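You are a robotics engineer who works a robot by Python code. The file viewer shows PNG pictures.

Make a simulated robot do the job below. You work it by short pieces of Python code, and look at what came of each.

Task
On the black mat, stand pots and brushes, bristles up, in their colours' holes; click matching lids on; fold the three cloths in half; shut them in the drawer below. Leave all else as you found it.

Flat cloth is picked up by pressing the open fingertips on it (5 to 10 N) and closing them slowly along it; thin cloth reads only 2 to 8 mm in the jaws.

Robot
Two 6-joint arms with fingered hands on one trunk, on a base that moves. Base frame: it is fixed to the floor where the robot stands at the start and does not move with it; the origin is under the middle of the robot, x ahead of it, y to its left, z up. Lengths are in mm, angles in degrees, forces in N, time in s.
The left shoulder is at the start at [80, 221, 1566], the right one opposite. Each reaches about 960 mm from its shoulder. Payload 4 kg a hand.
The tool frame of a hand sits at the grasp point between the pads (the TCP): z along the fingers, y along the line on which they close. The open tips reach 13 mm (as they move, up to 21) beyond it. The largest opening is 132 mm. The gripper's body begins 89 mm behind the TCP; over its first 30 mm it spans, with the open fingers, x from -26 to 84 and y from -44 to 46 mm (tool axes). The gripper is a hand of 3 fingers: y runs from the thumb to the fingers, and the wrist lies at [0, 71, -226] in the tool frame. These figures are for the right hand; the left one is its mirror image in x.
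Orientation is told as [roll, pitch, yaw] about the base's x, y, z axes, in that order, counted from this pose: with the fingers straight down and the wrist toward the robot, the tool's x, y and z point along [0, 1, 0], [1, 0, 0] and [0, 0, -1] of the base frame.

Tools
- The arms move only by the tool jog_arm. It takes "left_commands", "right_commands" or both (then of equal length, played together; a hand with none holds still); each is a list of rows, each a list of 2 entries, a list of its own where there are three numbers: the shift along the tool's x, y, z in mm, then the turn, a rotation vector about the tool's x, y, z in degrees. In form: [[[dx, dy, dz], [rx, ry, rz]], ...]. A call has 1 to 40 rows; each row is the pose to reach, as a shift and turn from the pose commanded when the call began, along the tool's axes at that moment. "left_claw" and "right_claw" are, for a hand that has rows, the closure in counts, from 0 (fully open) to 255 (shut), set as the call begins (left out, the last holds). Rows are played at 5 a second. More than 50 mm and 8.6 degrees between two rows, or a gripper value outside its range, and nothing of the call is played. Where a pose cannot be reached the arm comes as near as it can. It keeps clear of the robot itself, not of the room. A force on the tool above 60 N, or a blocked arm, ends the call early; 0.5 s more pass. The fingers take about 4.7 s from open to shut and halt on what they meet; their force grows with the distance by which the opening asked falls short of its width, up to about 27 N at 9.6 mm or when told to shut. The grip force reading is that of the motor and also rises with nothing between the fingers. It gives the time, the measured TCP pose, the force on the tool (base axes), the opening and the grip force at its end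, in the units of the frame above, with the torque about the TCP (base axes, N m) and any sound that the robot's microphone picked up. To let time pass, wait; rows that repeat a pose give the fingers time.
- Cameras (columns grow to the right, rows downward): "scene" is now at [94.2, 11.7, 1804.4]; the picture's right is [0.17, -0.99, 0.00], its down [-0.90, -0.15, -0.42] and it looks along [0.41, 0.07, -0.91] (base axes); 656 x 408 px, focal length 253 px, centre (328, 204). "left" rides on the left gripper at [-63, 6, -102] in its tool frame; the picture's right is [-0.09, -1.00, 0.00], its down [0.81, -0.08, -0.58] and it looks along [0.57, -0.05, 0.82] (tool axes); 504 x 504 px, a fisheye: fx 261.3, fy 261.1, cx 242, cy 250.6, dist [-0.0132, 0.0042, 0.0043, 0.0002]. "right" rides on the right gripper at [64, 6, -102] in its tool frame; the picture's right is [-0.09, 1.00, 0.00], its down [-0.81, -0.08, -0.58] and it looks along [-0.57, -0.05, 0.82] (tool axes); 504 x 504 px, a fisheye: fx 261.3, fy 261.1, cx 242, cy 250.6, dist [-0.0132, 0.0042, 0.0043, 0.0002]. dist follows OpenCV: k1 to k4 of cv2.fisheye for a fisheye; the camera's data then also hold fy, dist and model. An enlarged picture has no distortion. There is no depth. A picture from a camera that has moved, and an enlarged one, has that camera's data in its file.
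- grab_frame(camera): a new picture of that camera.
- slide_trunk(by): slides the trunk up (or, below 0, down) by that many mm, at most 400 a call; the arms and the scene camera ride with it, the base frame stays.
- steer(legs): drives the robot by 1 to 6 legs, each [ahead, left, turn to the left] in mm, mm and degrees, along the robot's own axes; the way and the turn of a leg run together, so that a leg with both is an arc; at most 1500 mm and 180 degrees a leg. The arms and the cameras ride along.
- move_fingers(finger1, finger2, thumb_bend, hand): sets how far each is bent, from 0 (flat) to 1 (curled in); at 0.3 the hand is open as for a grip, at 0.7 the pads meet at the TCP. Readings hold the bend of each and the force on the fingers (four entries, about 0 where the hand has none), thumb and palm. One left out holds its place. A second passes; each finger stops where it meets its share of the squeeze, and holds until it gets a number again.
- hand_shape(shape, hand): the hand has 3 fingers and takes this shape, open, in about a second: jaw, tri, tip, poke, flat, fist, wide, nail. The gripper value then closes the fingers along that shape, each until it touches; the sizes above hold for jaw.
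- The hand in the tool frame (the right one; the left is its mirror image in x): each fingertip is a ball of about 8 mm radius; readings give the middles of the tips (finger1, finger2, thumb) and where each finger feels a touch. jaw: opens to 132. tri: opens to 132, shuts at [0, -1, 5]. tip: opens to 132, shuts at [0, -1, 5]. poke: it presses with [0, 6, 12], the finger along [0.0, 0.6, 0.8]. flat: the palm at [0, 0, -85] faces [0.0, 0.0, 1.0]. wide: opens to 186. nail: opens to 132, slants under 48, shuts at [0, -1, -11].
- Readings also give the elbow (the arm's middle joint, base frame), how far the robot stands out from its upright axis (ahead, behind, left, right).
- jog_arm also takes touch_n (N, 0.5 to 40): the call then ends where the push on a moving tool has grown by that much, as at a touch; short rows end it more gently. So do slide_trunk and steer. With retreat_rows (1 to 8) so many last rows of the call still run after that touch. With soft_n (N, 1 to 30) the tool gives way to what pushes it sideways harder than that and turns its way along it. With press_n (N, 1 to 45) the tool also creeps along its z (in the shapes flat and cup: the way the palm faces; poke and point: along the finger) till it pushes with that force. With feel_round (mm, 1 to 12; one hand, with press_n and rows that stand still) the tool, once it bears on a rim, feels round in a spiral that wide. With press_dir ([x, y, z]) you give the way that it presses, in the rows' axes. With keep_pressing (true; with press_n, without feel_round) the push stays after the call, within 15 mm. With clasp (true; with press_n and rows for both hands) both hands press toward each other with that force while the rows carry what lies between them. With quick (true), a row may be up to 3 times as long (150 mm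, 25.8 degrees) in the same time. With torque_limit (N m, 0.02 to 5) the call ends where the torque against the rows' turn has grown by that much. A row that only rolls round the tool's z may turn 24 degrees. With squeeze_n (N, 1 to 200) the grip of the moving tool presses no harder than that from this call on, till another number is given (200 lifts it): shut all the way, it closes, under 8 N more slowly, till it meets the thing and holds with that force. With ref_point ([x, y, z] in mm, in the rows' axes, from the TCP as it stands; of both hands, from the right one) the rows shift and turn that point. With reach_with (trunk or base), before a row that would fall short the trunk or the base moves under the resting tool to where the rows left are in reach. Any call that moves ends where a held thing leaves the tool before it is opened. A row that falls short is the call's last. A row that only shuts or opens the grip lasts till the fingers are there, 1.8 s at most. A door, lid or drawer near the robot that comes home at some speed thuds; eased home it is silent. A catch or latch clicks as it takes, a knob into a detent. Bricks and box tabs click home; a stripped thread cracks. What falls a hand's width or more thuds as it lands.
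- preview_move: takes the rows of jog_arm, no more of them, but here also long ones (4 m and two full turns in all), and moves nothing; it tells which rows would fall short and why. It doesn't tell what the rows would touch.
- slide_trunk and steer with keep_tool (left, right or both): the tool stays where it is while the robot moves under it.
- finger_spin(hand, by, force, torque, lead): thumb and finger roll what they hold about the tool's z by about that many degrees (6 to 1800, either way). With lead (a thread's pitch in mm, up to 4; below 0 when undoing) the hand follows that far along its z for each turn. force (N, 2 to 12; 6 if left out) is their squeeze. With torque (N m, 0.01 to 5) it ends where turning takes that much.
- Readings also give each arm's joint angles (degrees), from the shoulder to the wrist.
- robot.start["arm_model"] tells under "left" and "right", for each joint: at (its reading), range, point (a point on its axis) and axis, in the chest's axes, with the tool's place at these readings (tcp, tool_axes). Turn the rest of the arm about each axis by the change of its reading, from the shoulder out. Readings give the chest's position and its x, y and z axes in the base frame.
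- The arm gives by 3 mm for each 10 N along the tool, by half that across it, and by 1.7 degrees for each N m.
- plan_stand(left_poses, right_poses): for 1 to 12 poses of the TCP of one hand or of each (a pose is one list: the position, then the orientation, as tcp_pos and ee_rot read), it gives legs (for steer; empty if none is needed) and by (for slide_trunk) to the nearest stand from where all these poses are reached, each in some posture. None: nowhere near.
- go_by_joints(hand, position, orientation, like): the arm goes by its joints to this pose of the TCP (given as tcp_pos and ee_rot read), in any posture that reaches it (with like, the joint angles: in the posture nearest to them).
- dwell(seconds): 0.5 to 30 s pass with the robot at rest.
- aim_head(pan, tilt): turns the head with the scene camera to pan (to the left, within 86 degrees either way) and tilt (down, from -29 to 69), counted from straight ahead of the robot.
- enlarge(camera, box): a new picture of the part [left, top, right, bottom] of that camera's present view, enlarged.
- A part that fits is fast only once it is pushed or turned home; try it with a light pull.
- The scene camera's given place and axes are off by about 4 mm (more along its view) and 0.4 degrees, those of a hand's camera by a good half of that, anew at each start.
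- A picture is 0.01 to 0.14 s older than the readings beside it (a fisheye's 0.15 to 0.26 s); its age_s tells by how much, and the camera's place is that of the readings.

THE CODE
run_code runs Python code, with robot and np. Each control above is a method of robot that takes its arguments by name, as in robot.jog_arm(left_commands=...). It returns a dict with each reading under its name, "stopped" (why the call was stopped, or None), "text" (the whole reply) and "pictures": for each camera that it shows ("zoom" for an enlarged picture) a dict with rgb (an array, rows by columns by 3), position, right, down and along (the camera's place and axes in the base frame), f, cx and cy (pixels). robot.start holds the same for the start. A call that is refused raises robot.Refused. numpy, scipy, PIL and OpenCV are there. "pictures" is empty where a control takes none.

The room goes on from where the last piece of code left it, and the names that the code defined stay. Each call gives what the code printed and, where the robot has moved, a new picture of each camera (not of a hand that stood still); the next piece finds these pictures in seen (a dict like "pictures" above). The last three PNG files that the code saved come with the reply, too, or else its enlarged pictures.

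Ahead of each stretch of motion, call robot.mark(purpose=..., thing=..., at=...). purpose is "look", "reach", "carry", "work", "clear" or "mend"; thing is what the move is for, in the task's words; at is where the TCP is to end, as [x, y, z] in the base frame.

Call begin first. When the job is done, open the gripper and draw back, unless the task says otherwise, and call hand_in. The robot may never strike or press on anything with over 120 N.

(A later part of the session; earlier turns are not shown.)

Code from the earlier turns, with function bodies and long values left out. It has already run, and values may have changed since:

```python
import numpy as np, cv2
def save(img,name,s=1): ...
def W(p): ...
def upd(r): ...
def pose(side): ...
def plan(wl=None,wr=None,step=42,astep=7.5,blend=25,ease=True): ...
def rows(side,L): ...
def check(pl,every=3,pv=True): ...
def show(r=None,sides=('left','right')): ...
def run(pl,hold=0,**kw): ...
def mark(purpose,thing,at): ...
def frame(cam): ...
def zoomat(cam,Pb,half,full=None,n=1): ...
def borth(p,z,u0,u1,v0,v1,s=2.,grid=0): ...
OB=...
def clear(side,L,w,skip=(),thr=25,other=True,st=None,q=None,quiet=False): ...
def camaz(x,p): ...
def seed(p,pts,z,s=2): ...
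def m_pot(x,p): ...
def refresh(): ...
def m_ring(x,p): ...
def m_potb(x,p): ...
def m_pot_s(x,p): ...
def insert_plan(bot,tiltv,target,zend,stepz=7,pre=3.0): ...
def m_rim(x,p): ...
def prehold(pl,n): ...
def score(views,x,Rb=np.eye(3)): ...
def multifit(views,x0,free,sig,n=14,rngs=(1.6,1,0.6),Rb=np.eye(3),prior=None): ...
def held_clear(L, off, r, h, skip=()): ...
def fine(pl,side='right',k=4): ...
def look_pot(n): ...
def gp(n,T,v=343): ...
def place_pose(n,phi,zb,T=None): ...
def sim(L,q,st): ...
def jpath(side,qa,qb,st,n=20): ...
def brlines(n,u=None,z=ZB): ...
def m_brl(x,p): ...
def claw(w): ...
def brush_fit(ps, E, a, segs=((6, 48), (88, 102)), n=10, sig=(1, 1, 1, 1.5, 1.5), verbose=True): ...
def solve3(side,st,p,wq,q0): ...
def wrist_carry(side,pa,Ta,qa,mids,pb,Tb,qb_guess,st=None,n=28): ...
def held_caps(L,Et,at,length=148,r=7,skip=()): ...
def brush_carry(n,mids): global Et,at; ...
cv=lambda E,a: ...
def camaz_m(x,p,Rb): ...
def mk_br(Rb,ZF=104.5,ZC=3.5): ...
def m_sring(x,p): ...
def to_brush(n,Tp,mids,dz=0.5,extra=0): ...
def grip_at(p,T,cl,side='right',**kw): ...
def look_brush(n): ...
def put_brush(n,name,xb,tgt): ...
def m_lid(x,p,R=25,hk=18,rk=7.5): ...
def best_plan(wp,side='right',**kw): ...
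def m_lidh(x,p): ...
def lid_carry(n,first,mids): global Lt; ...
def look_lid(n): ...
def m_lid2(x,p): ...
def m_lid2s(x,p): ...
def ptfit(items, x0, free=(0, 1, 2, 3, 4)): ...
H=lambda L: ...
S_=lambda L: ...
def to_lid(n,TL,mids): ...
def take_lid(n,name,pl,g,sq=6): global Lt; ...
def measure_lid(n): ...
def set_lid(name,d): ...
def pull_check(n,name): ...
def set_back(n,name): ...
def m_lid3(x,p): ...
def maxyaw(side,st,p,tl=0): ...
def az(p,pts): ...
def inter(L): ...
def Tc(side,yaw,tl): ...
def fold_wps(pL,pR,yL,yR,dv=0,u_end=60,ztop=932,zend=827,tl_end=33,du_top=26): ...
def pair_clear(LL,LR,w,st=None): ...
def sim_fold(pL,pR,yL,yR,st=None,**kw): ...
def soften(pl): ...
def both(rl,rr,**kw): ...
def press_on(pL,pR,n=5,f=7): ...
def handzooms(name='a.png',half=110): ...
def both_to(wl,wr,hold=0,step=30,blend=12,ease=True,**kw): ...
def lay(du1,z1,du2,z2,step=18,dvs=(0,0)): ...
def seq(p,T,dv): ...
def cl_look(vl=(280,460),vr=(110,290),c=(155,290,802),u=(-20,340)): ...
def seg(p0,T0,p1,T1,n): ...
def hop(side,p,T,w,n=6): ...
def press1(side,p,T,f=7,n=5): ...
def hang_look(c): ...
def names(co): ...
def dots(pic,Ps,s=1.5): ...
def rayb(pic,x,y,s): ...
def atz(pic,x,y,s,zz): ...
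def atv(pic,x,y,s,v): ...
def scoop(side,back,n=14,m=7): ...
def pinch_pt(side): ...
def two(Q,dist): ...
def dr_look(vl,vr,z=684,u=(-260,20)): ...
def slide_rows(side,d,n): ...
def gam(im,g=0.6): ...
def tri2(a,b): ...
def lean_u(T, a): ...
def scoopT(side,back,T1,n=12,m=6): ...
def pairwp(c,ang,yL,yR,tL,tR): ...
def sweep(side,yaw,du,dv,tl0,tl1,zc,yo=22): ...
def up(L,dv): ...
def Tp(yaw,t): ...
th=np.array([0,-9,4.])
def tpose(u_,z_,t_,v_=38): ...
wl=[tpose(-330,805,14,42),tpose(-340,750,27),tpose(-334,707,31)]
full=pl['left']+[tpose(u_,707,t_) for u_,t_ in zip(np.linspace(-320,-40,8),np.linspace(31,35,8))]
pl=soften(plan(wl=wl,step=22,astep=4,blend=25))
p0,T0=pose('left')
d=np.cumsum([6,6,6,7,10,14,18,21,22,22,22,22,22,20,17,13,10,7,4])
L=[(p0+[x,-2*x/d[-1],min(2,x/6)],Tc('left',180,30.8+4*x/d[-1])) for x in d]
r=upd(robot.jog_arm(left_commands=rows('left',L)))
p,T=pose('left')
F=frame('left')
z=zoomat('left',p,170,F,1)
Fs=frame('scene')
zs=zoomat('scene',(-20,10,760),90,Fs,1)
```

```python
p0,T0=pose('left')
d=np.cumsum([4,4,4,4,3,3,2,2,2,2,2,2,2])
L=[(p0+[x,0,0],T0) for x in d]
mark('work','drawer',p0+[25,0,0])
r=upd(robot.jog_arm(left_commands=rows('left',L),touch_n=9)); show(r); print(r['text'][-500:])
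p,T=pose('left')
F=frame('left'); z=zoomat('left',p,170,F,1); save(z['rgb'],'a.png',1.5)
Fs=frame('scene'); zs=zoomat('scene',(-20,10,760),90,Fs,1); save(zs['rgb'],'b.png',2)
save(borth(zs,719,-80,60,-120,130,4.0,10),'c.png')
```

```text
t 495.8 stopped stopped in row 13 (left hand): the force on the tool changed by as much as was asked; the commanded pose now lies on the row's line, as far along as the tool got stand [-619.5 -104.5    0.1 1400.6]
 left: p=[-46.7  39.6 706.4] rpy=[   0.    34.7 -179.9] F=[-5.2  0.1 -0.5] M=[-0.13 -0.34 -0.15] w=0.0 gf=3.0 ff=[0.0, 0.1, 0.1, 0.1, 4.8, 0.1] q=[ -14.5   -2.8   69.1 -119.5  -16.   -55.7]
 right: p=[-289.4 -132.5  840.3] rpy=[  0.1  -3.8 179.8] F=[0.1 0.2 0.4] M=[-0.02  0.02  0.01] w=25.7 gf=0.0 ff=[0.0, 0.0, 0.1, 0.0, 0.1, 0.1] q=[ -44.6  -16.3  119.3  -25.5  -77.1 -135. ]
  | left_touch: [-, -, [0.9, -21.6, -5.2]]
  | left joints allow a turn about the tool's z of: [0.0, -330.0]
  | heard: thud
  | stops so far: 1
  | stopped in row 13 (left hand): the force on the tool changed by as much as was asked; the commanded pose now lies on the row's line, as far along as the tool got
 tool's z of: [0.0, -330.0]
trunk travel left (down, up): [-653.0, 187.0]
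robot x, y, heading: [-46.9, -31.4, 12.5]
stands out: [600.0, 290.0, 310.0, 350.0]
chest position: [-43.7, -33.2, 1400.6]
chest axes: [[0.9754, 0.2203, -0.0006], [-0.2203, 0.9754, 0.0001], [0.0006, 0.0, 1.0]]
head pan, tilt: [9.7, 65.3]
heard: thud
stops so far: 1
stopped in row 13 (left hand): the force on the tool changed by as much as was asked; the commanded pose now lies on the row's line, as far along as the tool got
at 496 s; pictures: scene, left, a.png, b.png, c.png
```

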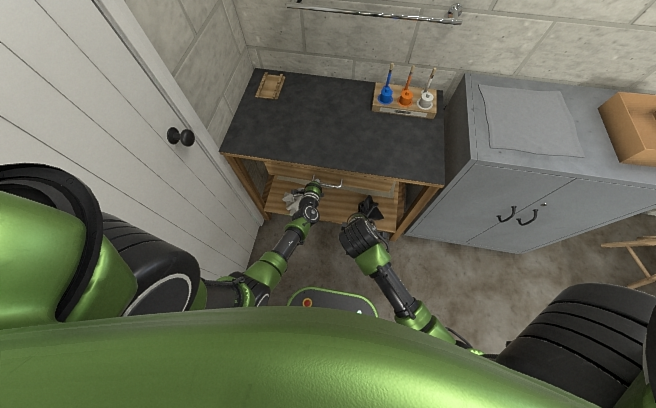

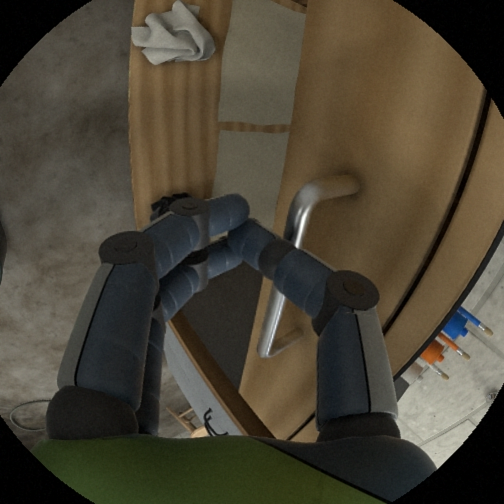

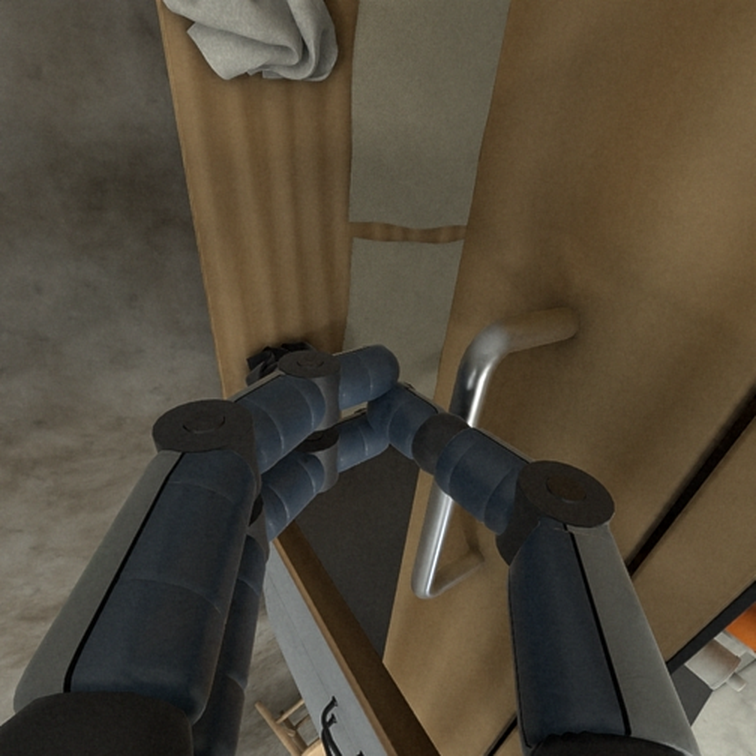

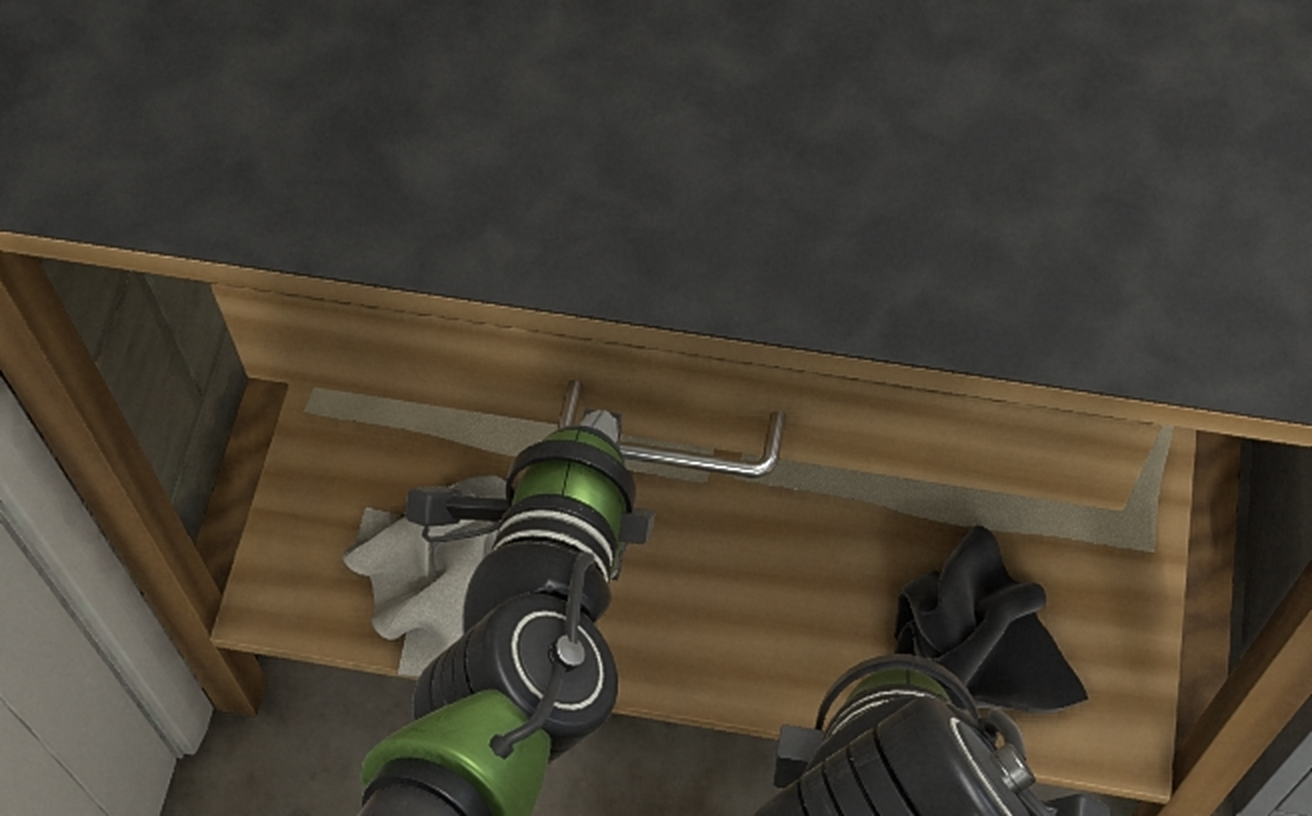

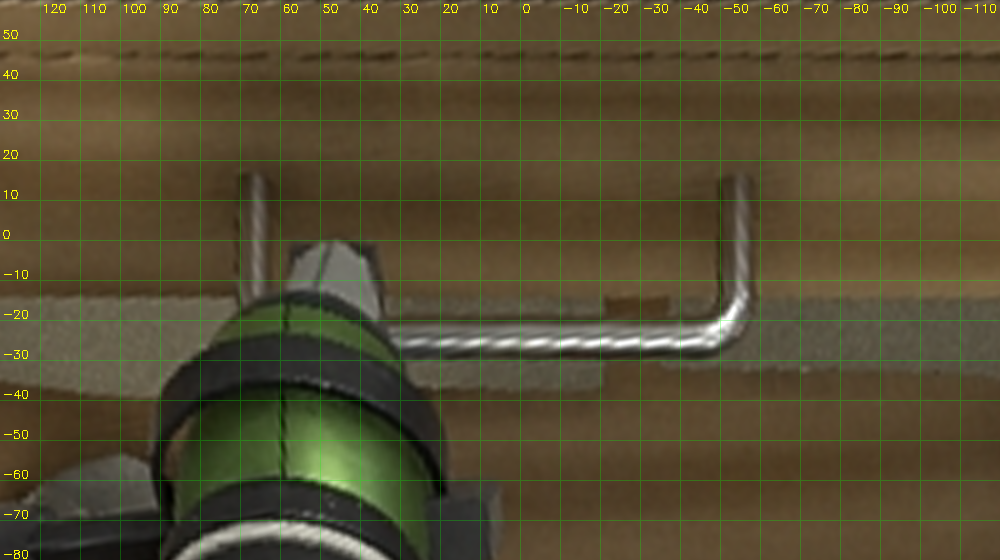

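```python
p0,T0=pose('left'); pR,TR0=pose('right')
wl=[(p0+[-45,2,2],T0),(np.array([-190,70,770.]),Tc('left',178,20)),(np.array([-270,105,840.]),Tc('left',172,6))]
wr=[(pR+[0,-5,0],TR0),(pR+[3,-30,0],TR0),(pR+[8,-55,0],Tc('right',176,0))]
pl=soften(plan(wl=wl,wr=wr,step=24,astep=5,blend=25))
OB2={k:OB.pop(k) for k in ('dfront','handle','dwF','dwL','dwR','dfloor')}
check(pl,4); clear('left',pl['left'][3:],60,thr=40); pair_clear(pl['left'],pl['right'],132)
mark('clear','drawer',wl[-1][0])
r=run(pl,hold=8,left_claw=0,right_claw=0,squeeze_n=200)
Fs=frame('scene'); save(Fs['rgb'],'s.png',2)
zs=zoomat('scene',(400,-230,860),36,Fs,1); save(zs['rgb'],'a.png',2)
zs=zoomat('scene',(0,10,740),100,Fs,1); save(zs['rgb'],'b.png',2)
```

```text
left 14 rows
  0 p=[-59.6  40.1 707. ] e= 0.0 dq=   2 q=[ -14.5   -4.6   70.8 -118.9  -16.   -56.2] el=[-534.9  113.7 1024.2] wr=[-246.2   39.8  852.2]
  4 p=[-143.7   56.6  741. ] e= 0.0 dq=  20 q=[ -14.7  -18.1   93.4  -57.3  -16.9 -117.1] el=[-620.1  135.9 1032.7] wr=[-308.9   54.9  910.1]
  8 p=[-217.1   81.8  793.7] e= 0.0 dq=   5 q=[ -11.3  -27.2  113.8  -21.4  -34.3 -152.5] el=[-677.3  142.5 1049.9] wr=[-344.5   76.3  992.7]
 12 p=[-267.8  104.   838. ] e= 0.0 dq=   2 q=[  -6.8  -31.1  126.5  -12.7  -51.1 -161. ] el=[-702.7  134.5 1060.2] wr=[-361.    94.2 1055.1]
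 13 p=[-270.  105.  840.] e= 0.0 dq=   1 q=[  -6.6  -31.5  127.   -12.5  -51.2 -161.3] el=[-705.1  134.1 1061.3] wr=[-363.2   95.2 1057. ]
right 14 rows
  0 p=[-289.4 -135.2  840.3] e= 0.0 dq=   1 q=[ -44.1  -16.1  119.   -25.2  -76.9 -135.6] el=[-589.8 -373.1 1029.7] wr=[-345.  -134.6 1070.1]
  4 p=[-287.2 -154.1  840.3] e= 0.0 dq=   1 q=[ -41.1  -18.   120.5  -24.2  -75.1 -137.8] el=[-601.4 -378.5 1032.1] wr=[-344.1 -153.2 1069.8]
  8 p=[-284.3 -173.   840.3] e= 0.0 dq=   1 q=[ -38.4  -20.1  121.8  -24.6  -72.9 -138.5] el=[-614.3 -384.1 1035.3] wr=[-346.4 -170.6 1068.4]
 12 p=[-281.5 -186.9  840.3] e= 0.0 dq=   0 q=[ -37.1  -21.9  122.7  -26.6  -70.7 -136.7] el=[-625.1 -389.6 1038.5] wr=[-352.1 -182.  1065.9]
 13 p=[-281.4 -187.5  840.3] e= 0.0 dq=   0 q=[ -37.   -22.   122.8  -26.6  -70.7 -136.8] el=[-625.5 -389.6 1038.6] wr=[-351.9 -182.6 1065.9]
every row is in reach
left fingertips at the last pose, as now bent (base frame): [[247.0, 256.0, 833.0], [255.0, 234.0, 834.0], [258.0, 248.0, 838.0]]
right fingertips at the last pose, as now bent (base frame): [[285.0, -56.0, 835.0], [281.0, -32.0, 835.0], [326.0, -38.0, 836.0]]
 left n=11 ikerr=0.0 qmin=[ -15.  -32.   87.  -78.  -51. -161.] qmax=[ -7. -15. 127. -13. -15. -97.] dq=20 {}
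 pair (np.float64(103.0), 'wrist', 'fing', 0)
t 500.3 stopped None stand [-619.8 -104.2    0.1 1400.6]
 left: p=[-268.5  104.8  839.2] rpy=[   0.9    6.  -171.9] F=[ 1.   0.5 -0.7] M=[-0.07  0.14 -0.03] w=131.0 gf=0.0 ff=[0.0, 0.0, 0.0, 0.0, 0.0, 0.0] q=[  -7.4  -31.5  127.   -13.1  -51.1 -160.5]
 right: p=[-281.7 -187.   840.1] rpy=[  0.1  -0.1 176.1] F=[ 0.1 -0.1  0.4] M=[0.03 0.03 0.02] w=131.0 gf=0.1 ff=[0.0, 0.0, 0.1, 0.0, 0.1, 0.1] q=[ -37.1  -22.4  123.1  -26.7  -70.8 -136.6]
  | left joints allow a turn about the tool's z of: [0.0, -90.0]
  | right joints allow a turn about the tool's z of: [60.0, -20.0]
  | stops so far: 1
at 500 s; pictures: scene, right, left, s.png, a.png, b.png
```

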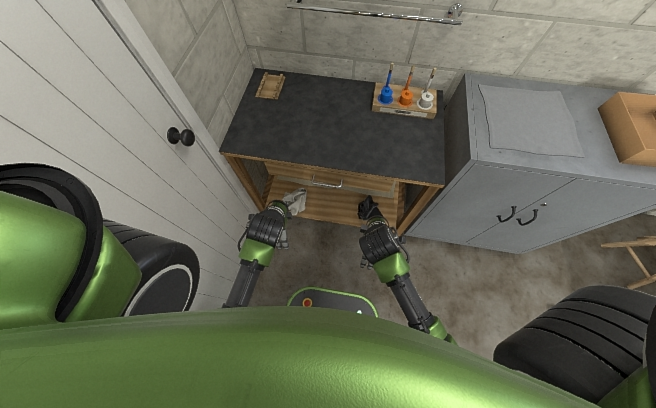

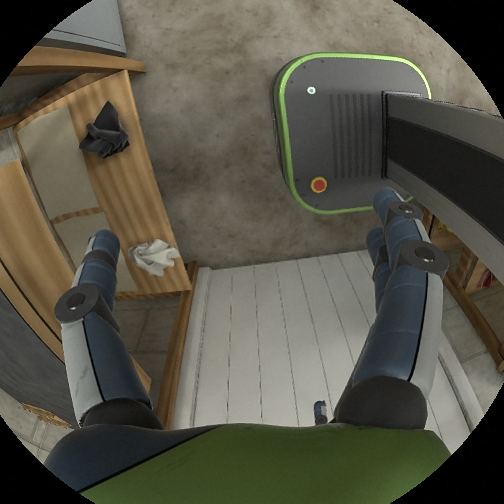

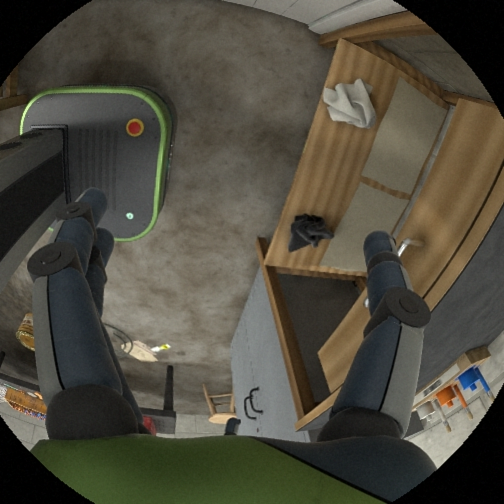

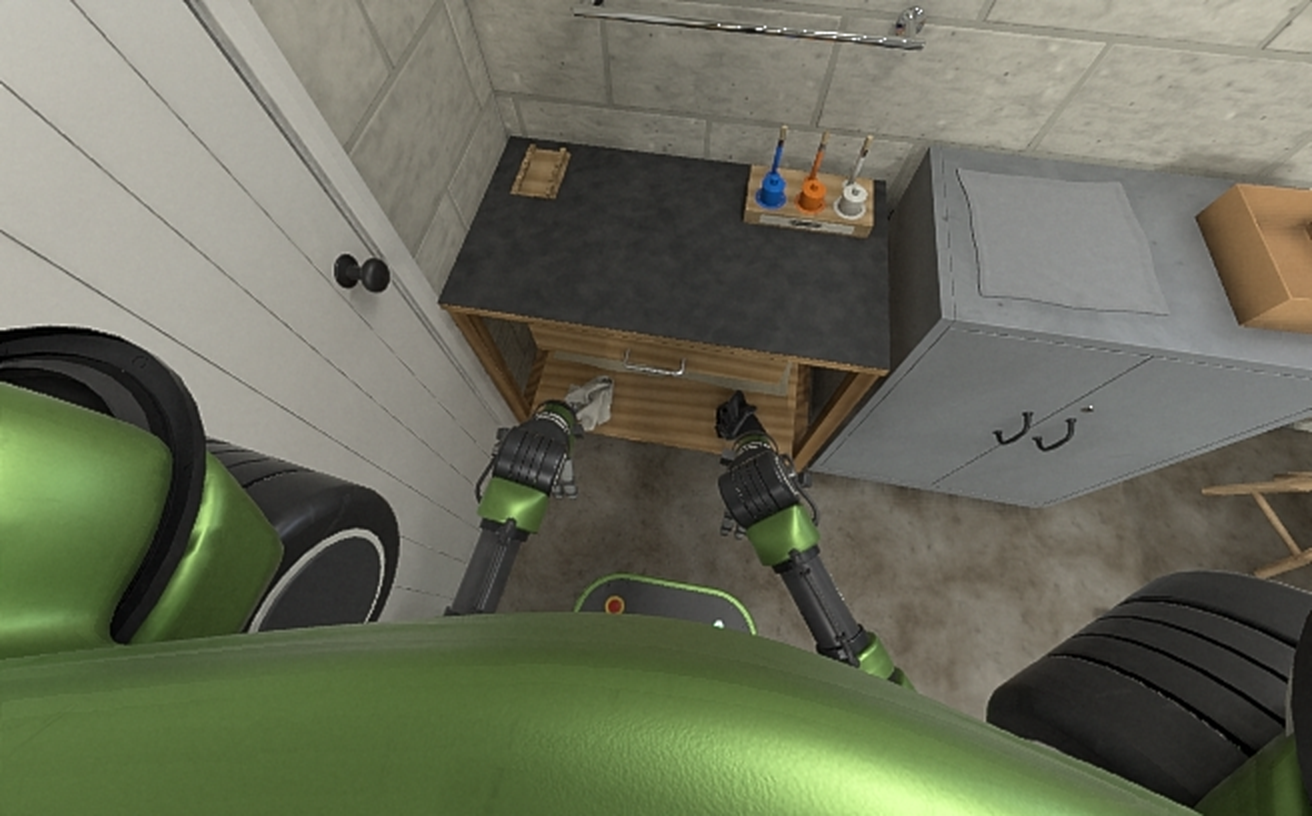

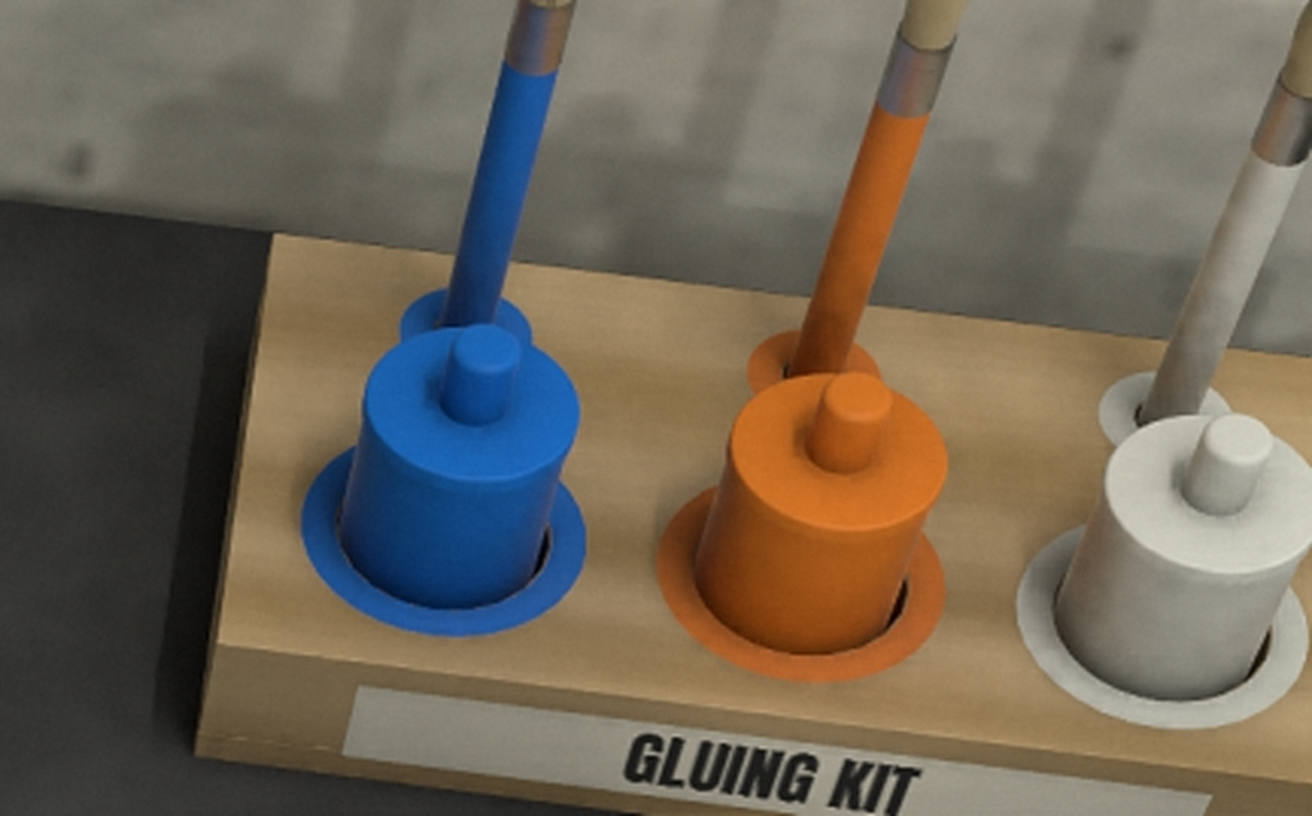

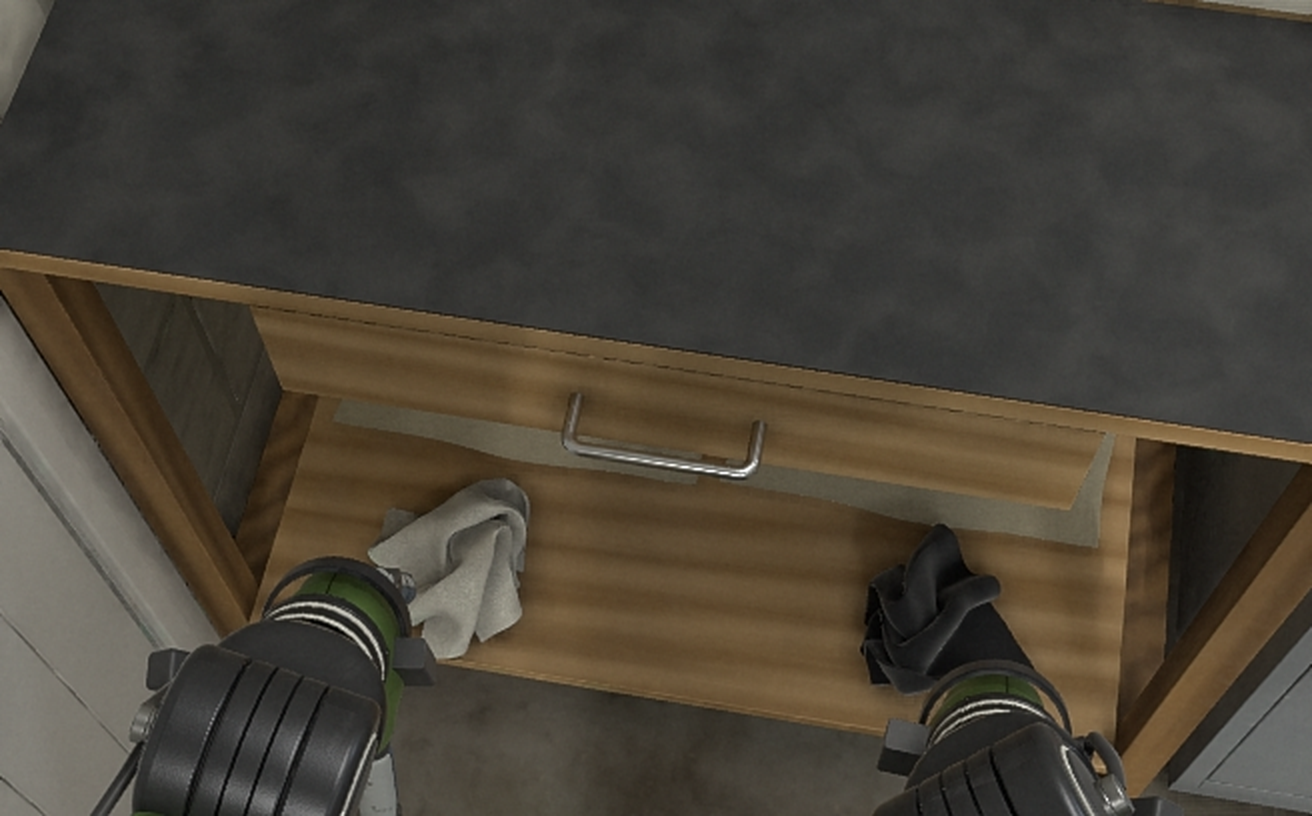

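```python
Fs=frame('scene'); zs=zoomat('scene',(0,10,740),60,Fs,1)
save(borth(zs,719,-80,60,-120,130,3.0,10),'c.png')
S=robot.start['pictures']['scene']
save(np.hstack([borth(S,802,-100,560,-1000,480,0.5,100),borth(Fs,802,-100,560,-1000,480,0.5,100)]),'a.png')
save(S['rgb'],'b.png',2)
```

```text
at 500 s; pictures: c.png, a.png, b.png
```

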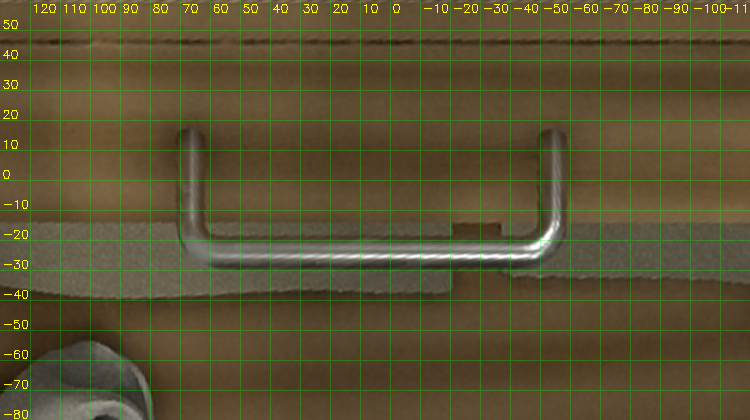

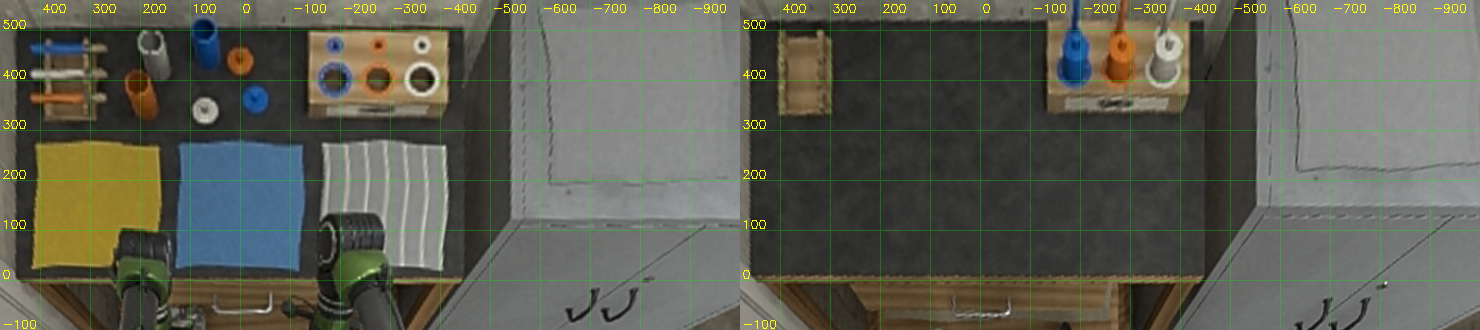

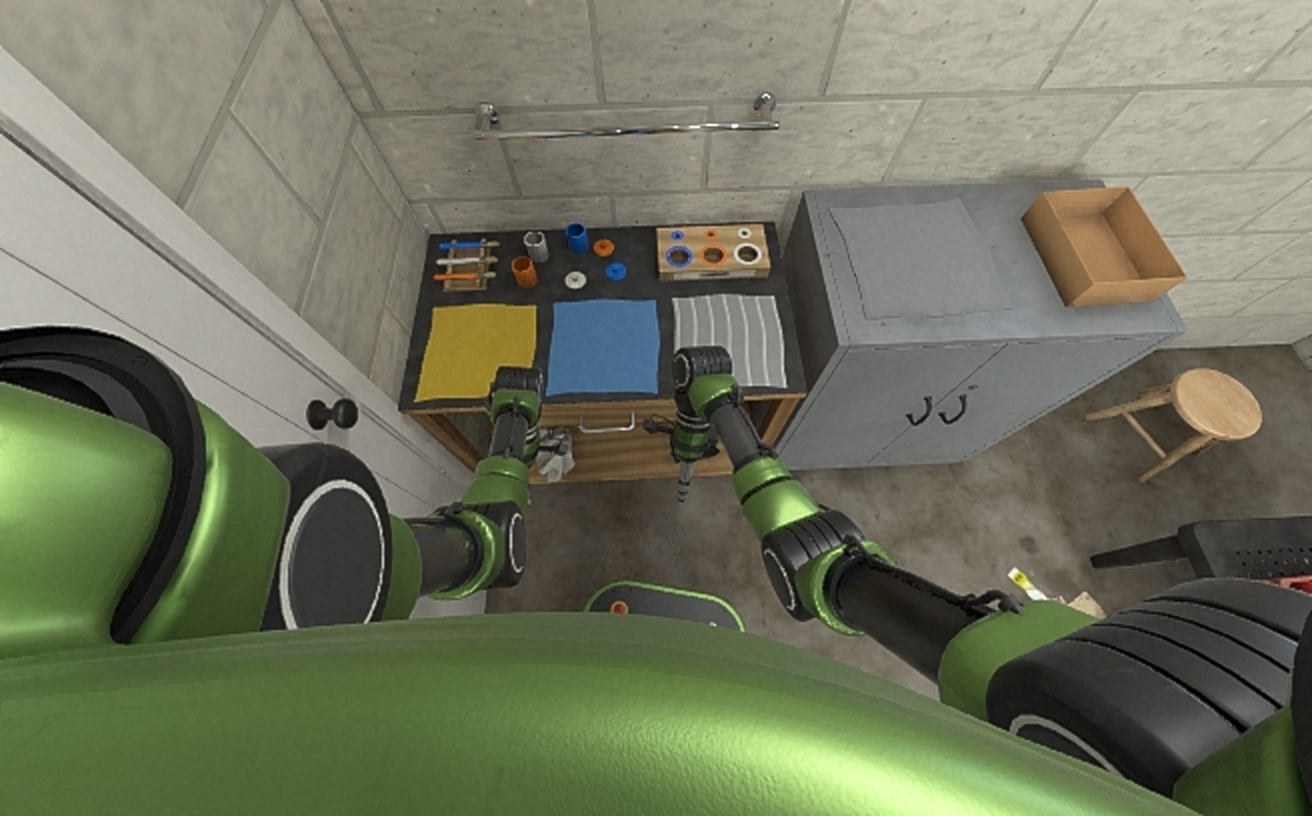

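Request:
hand_in()

```text
Handed in.
```

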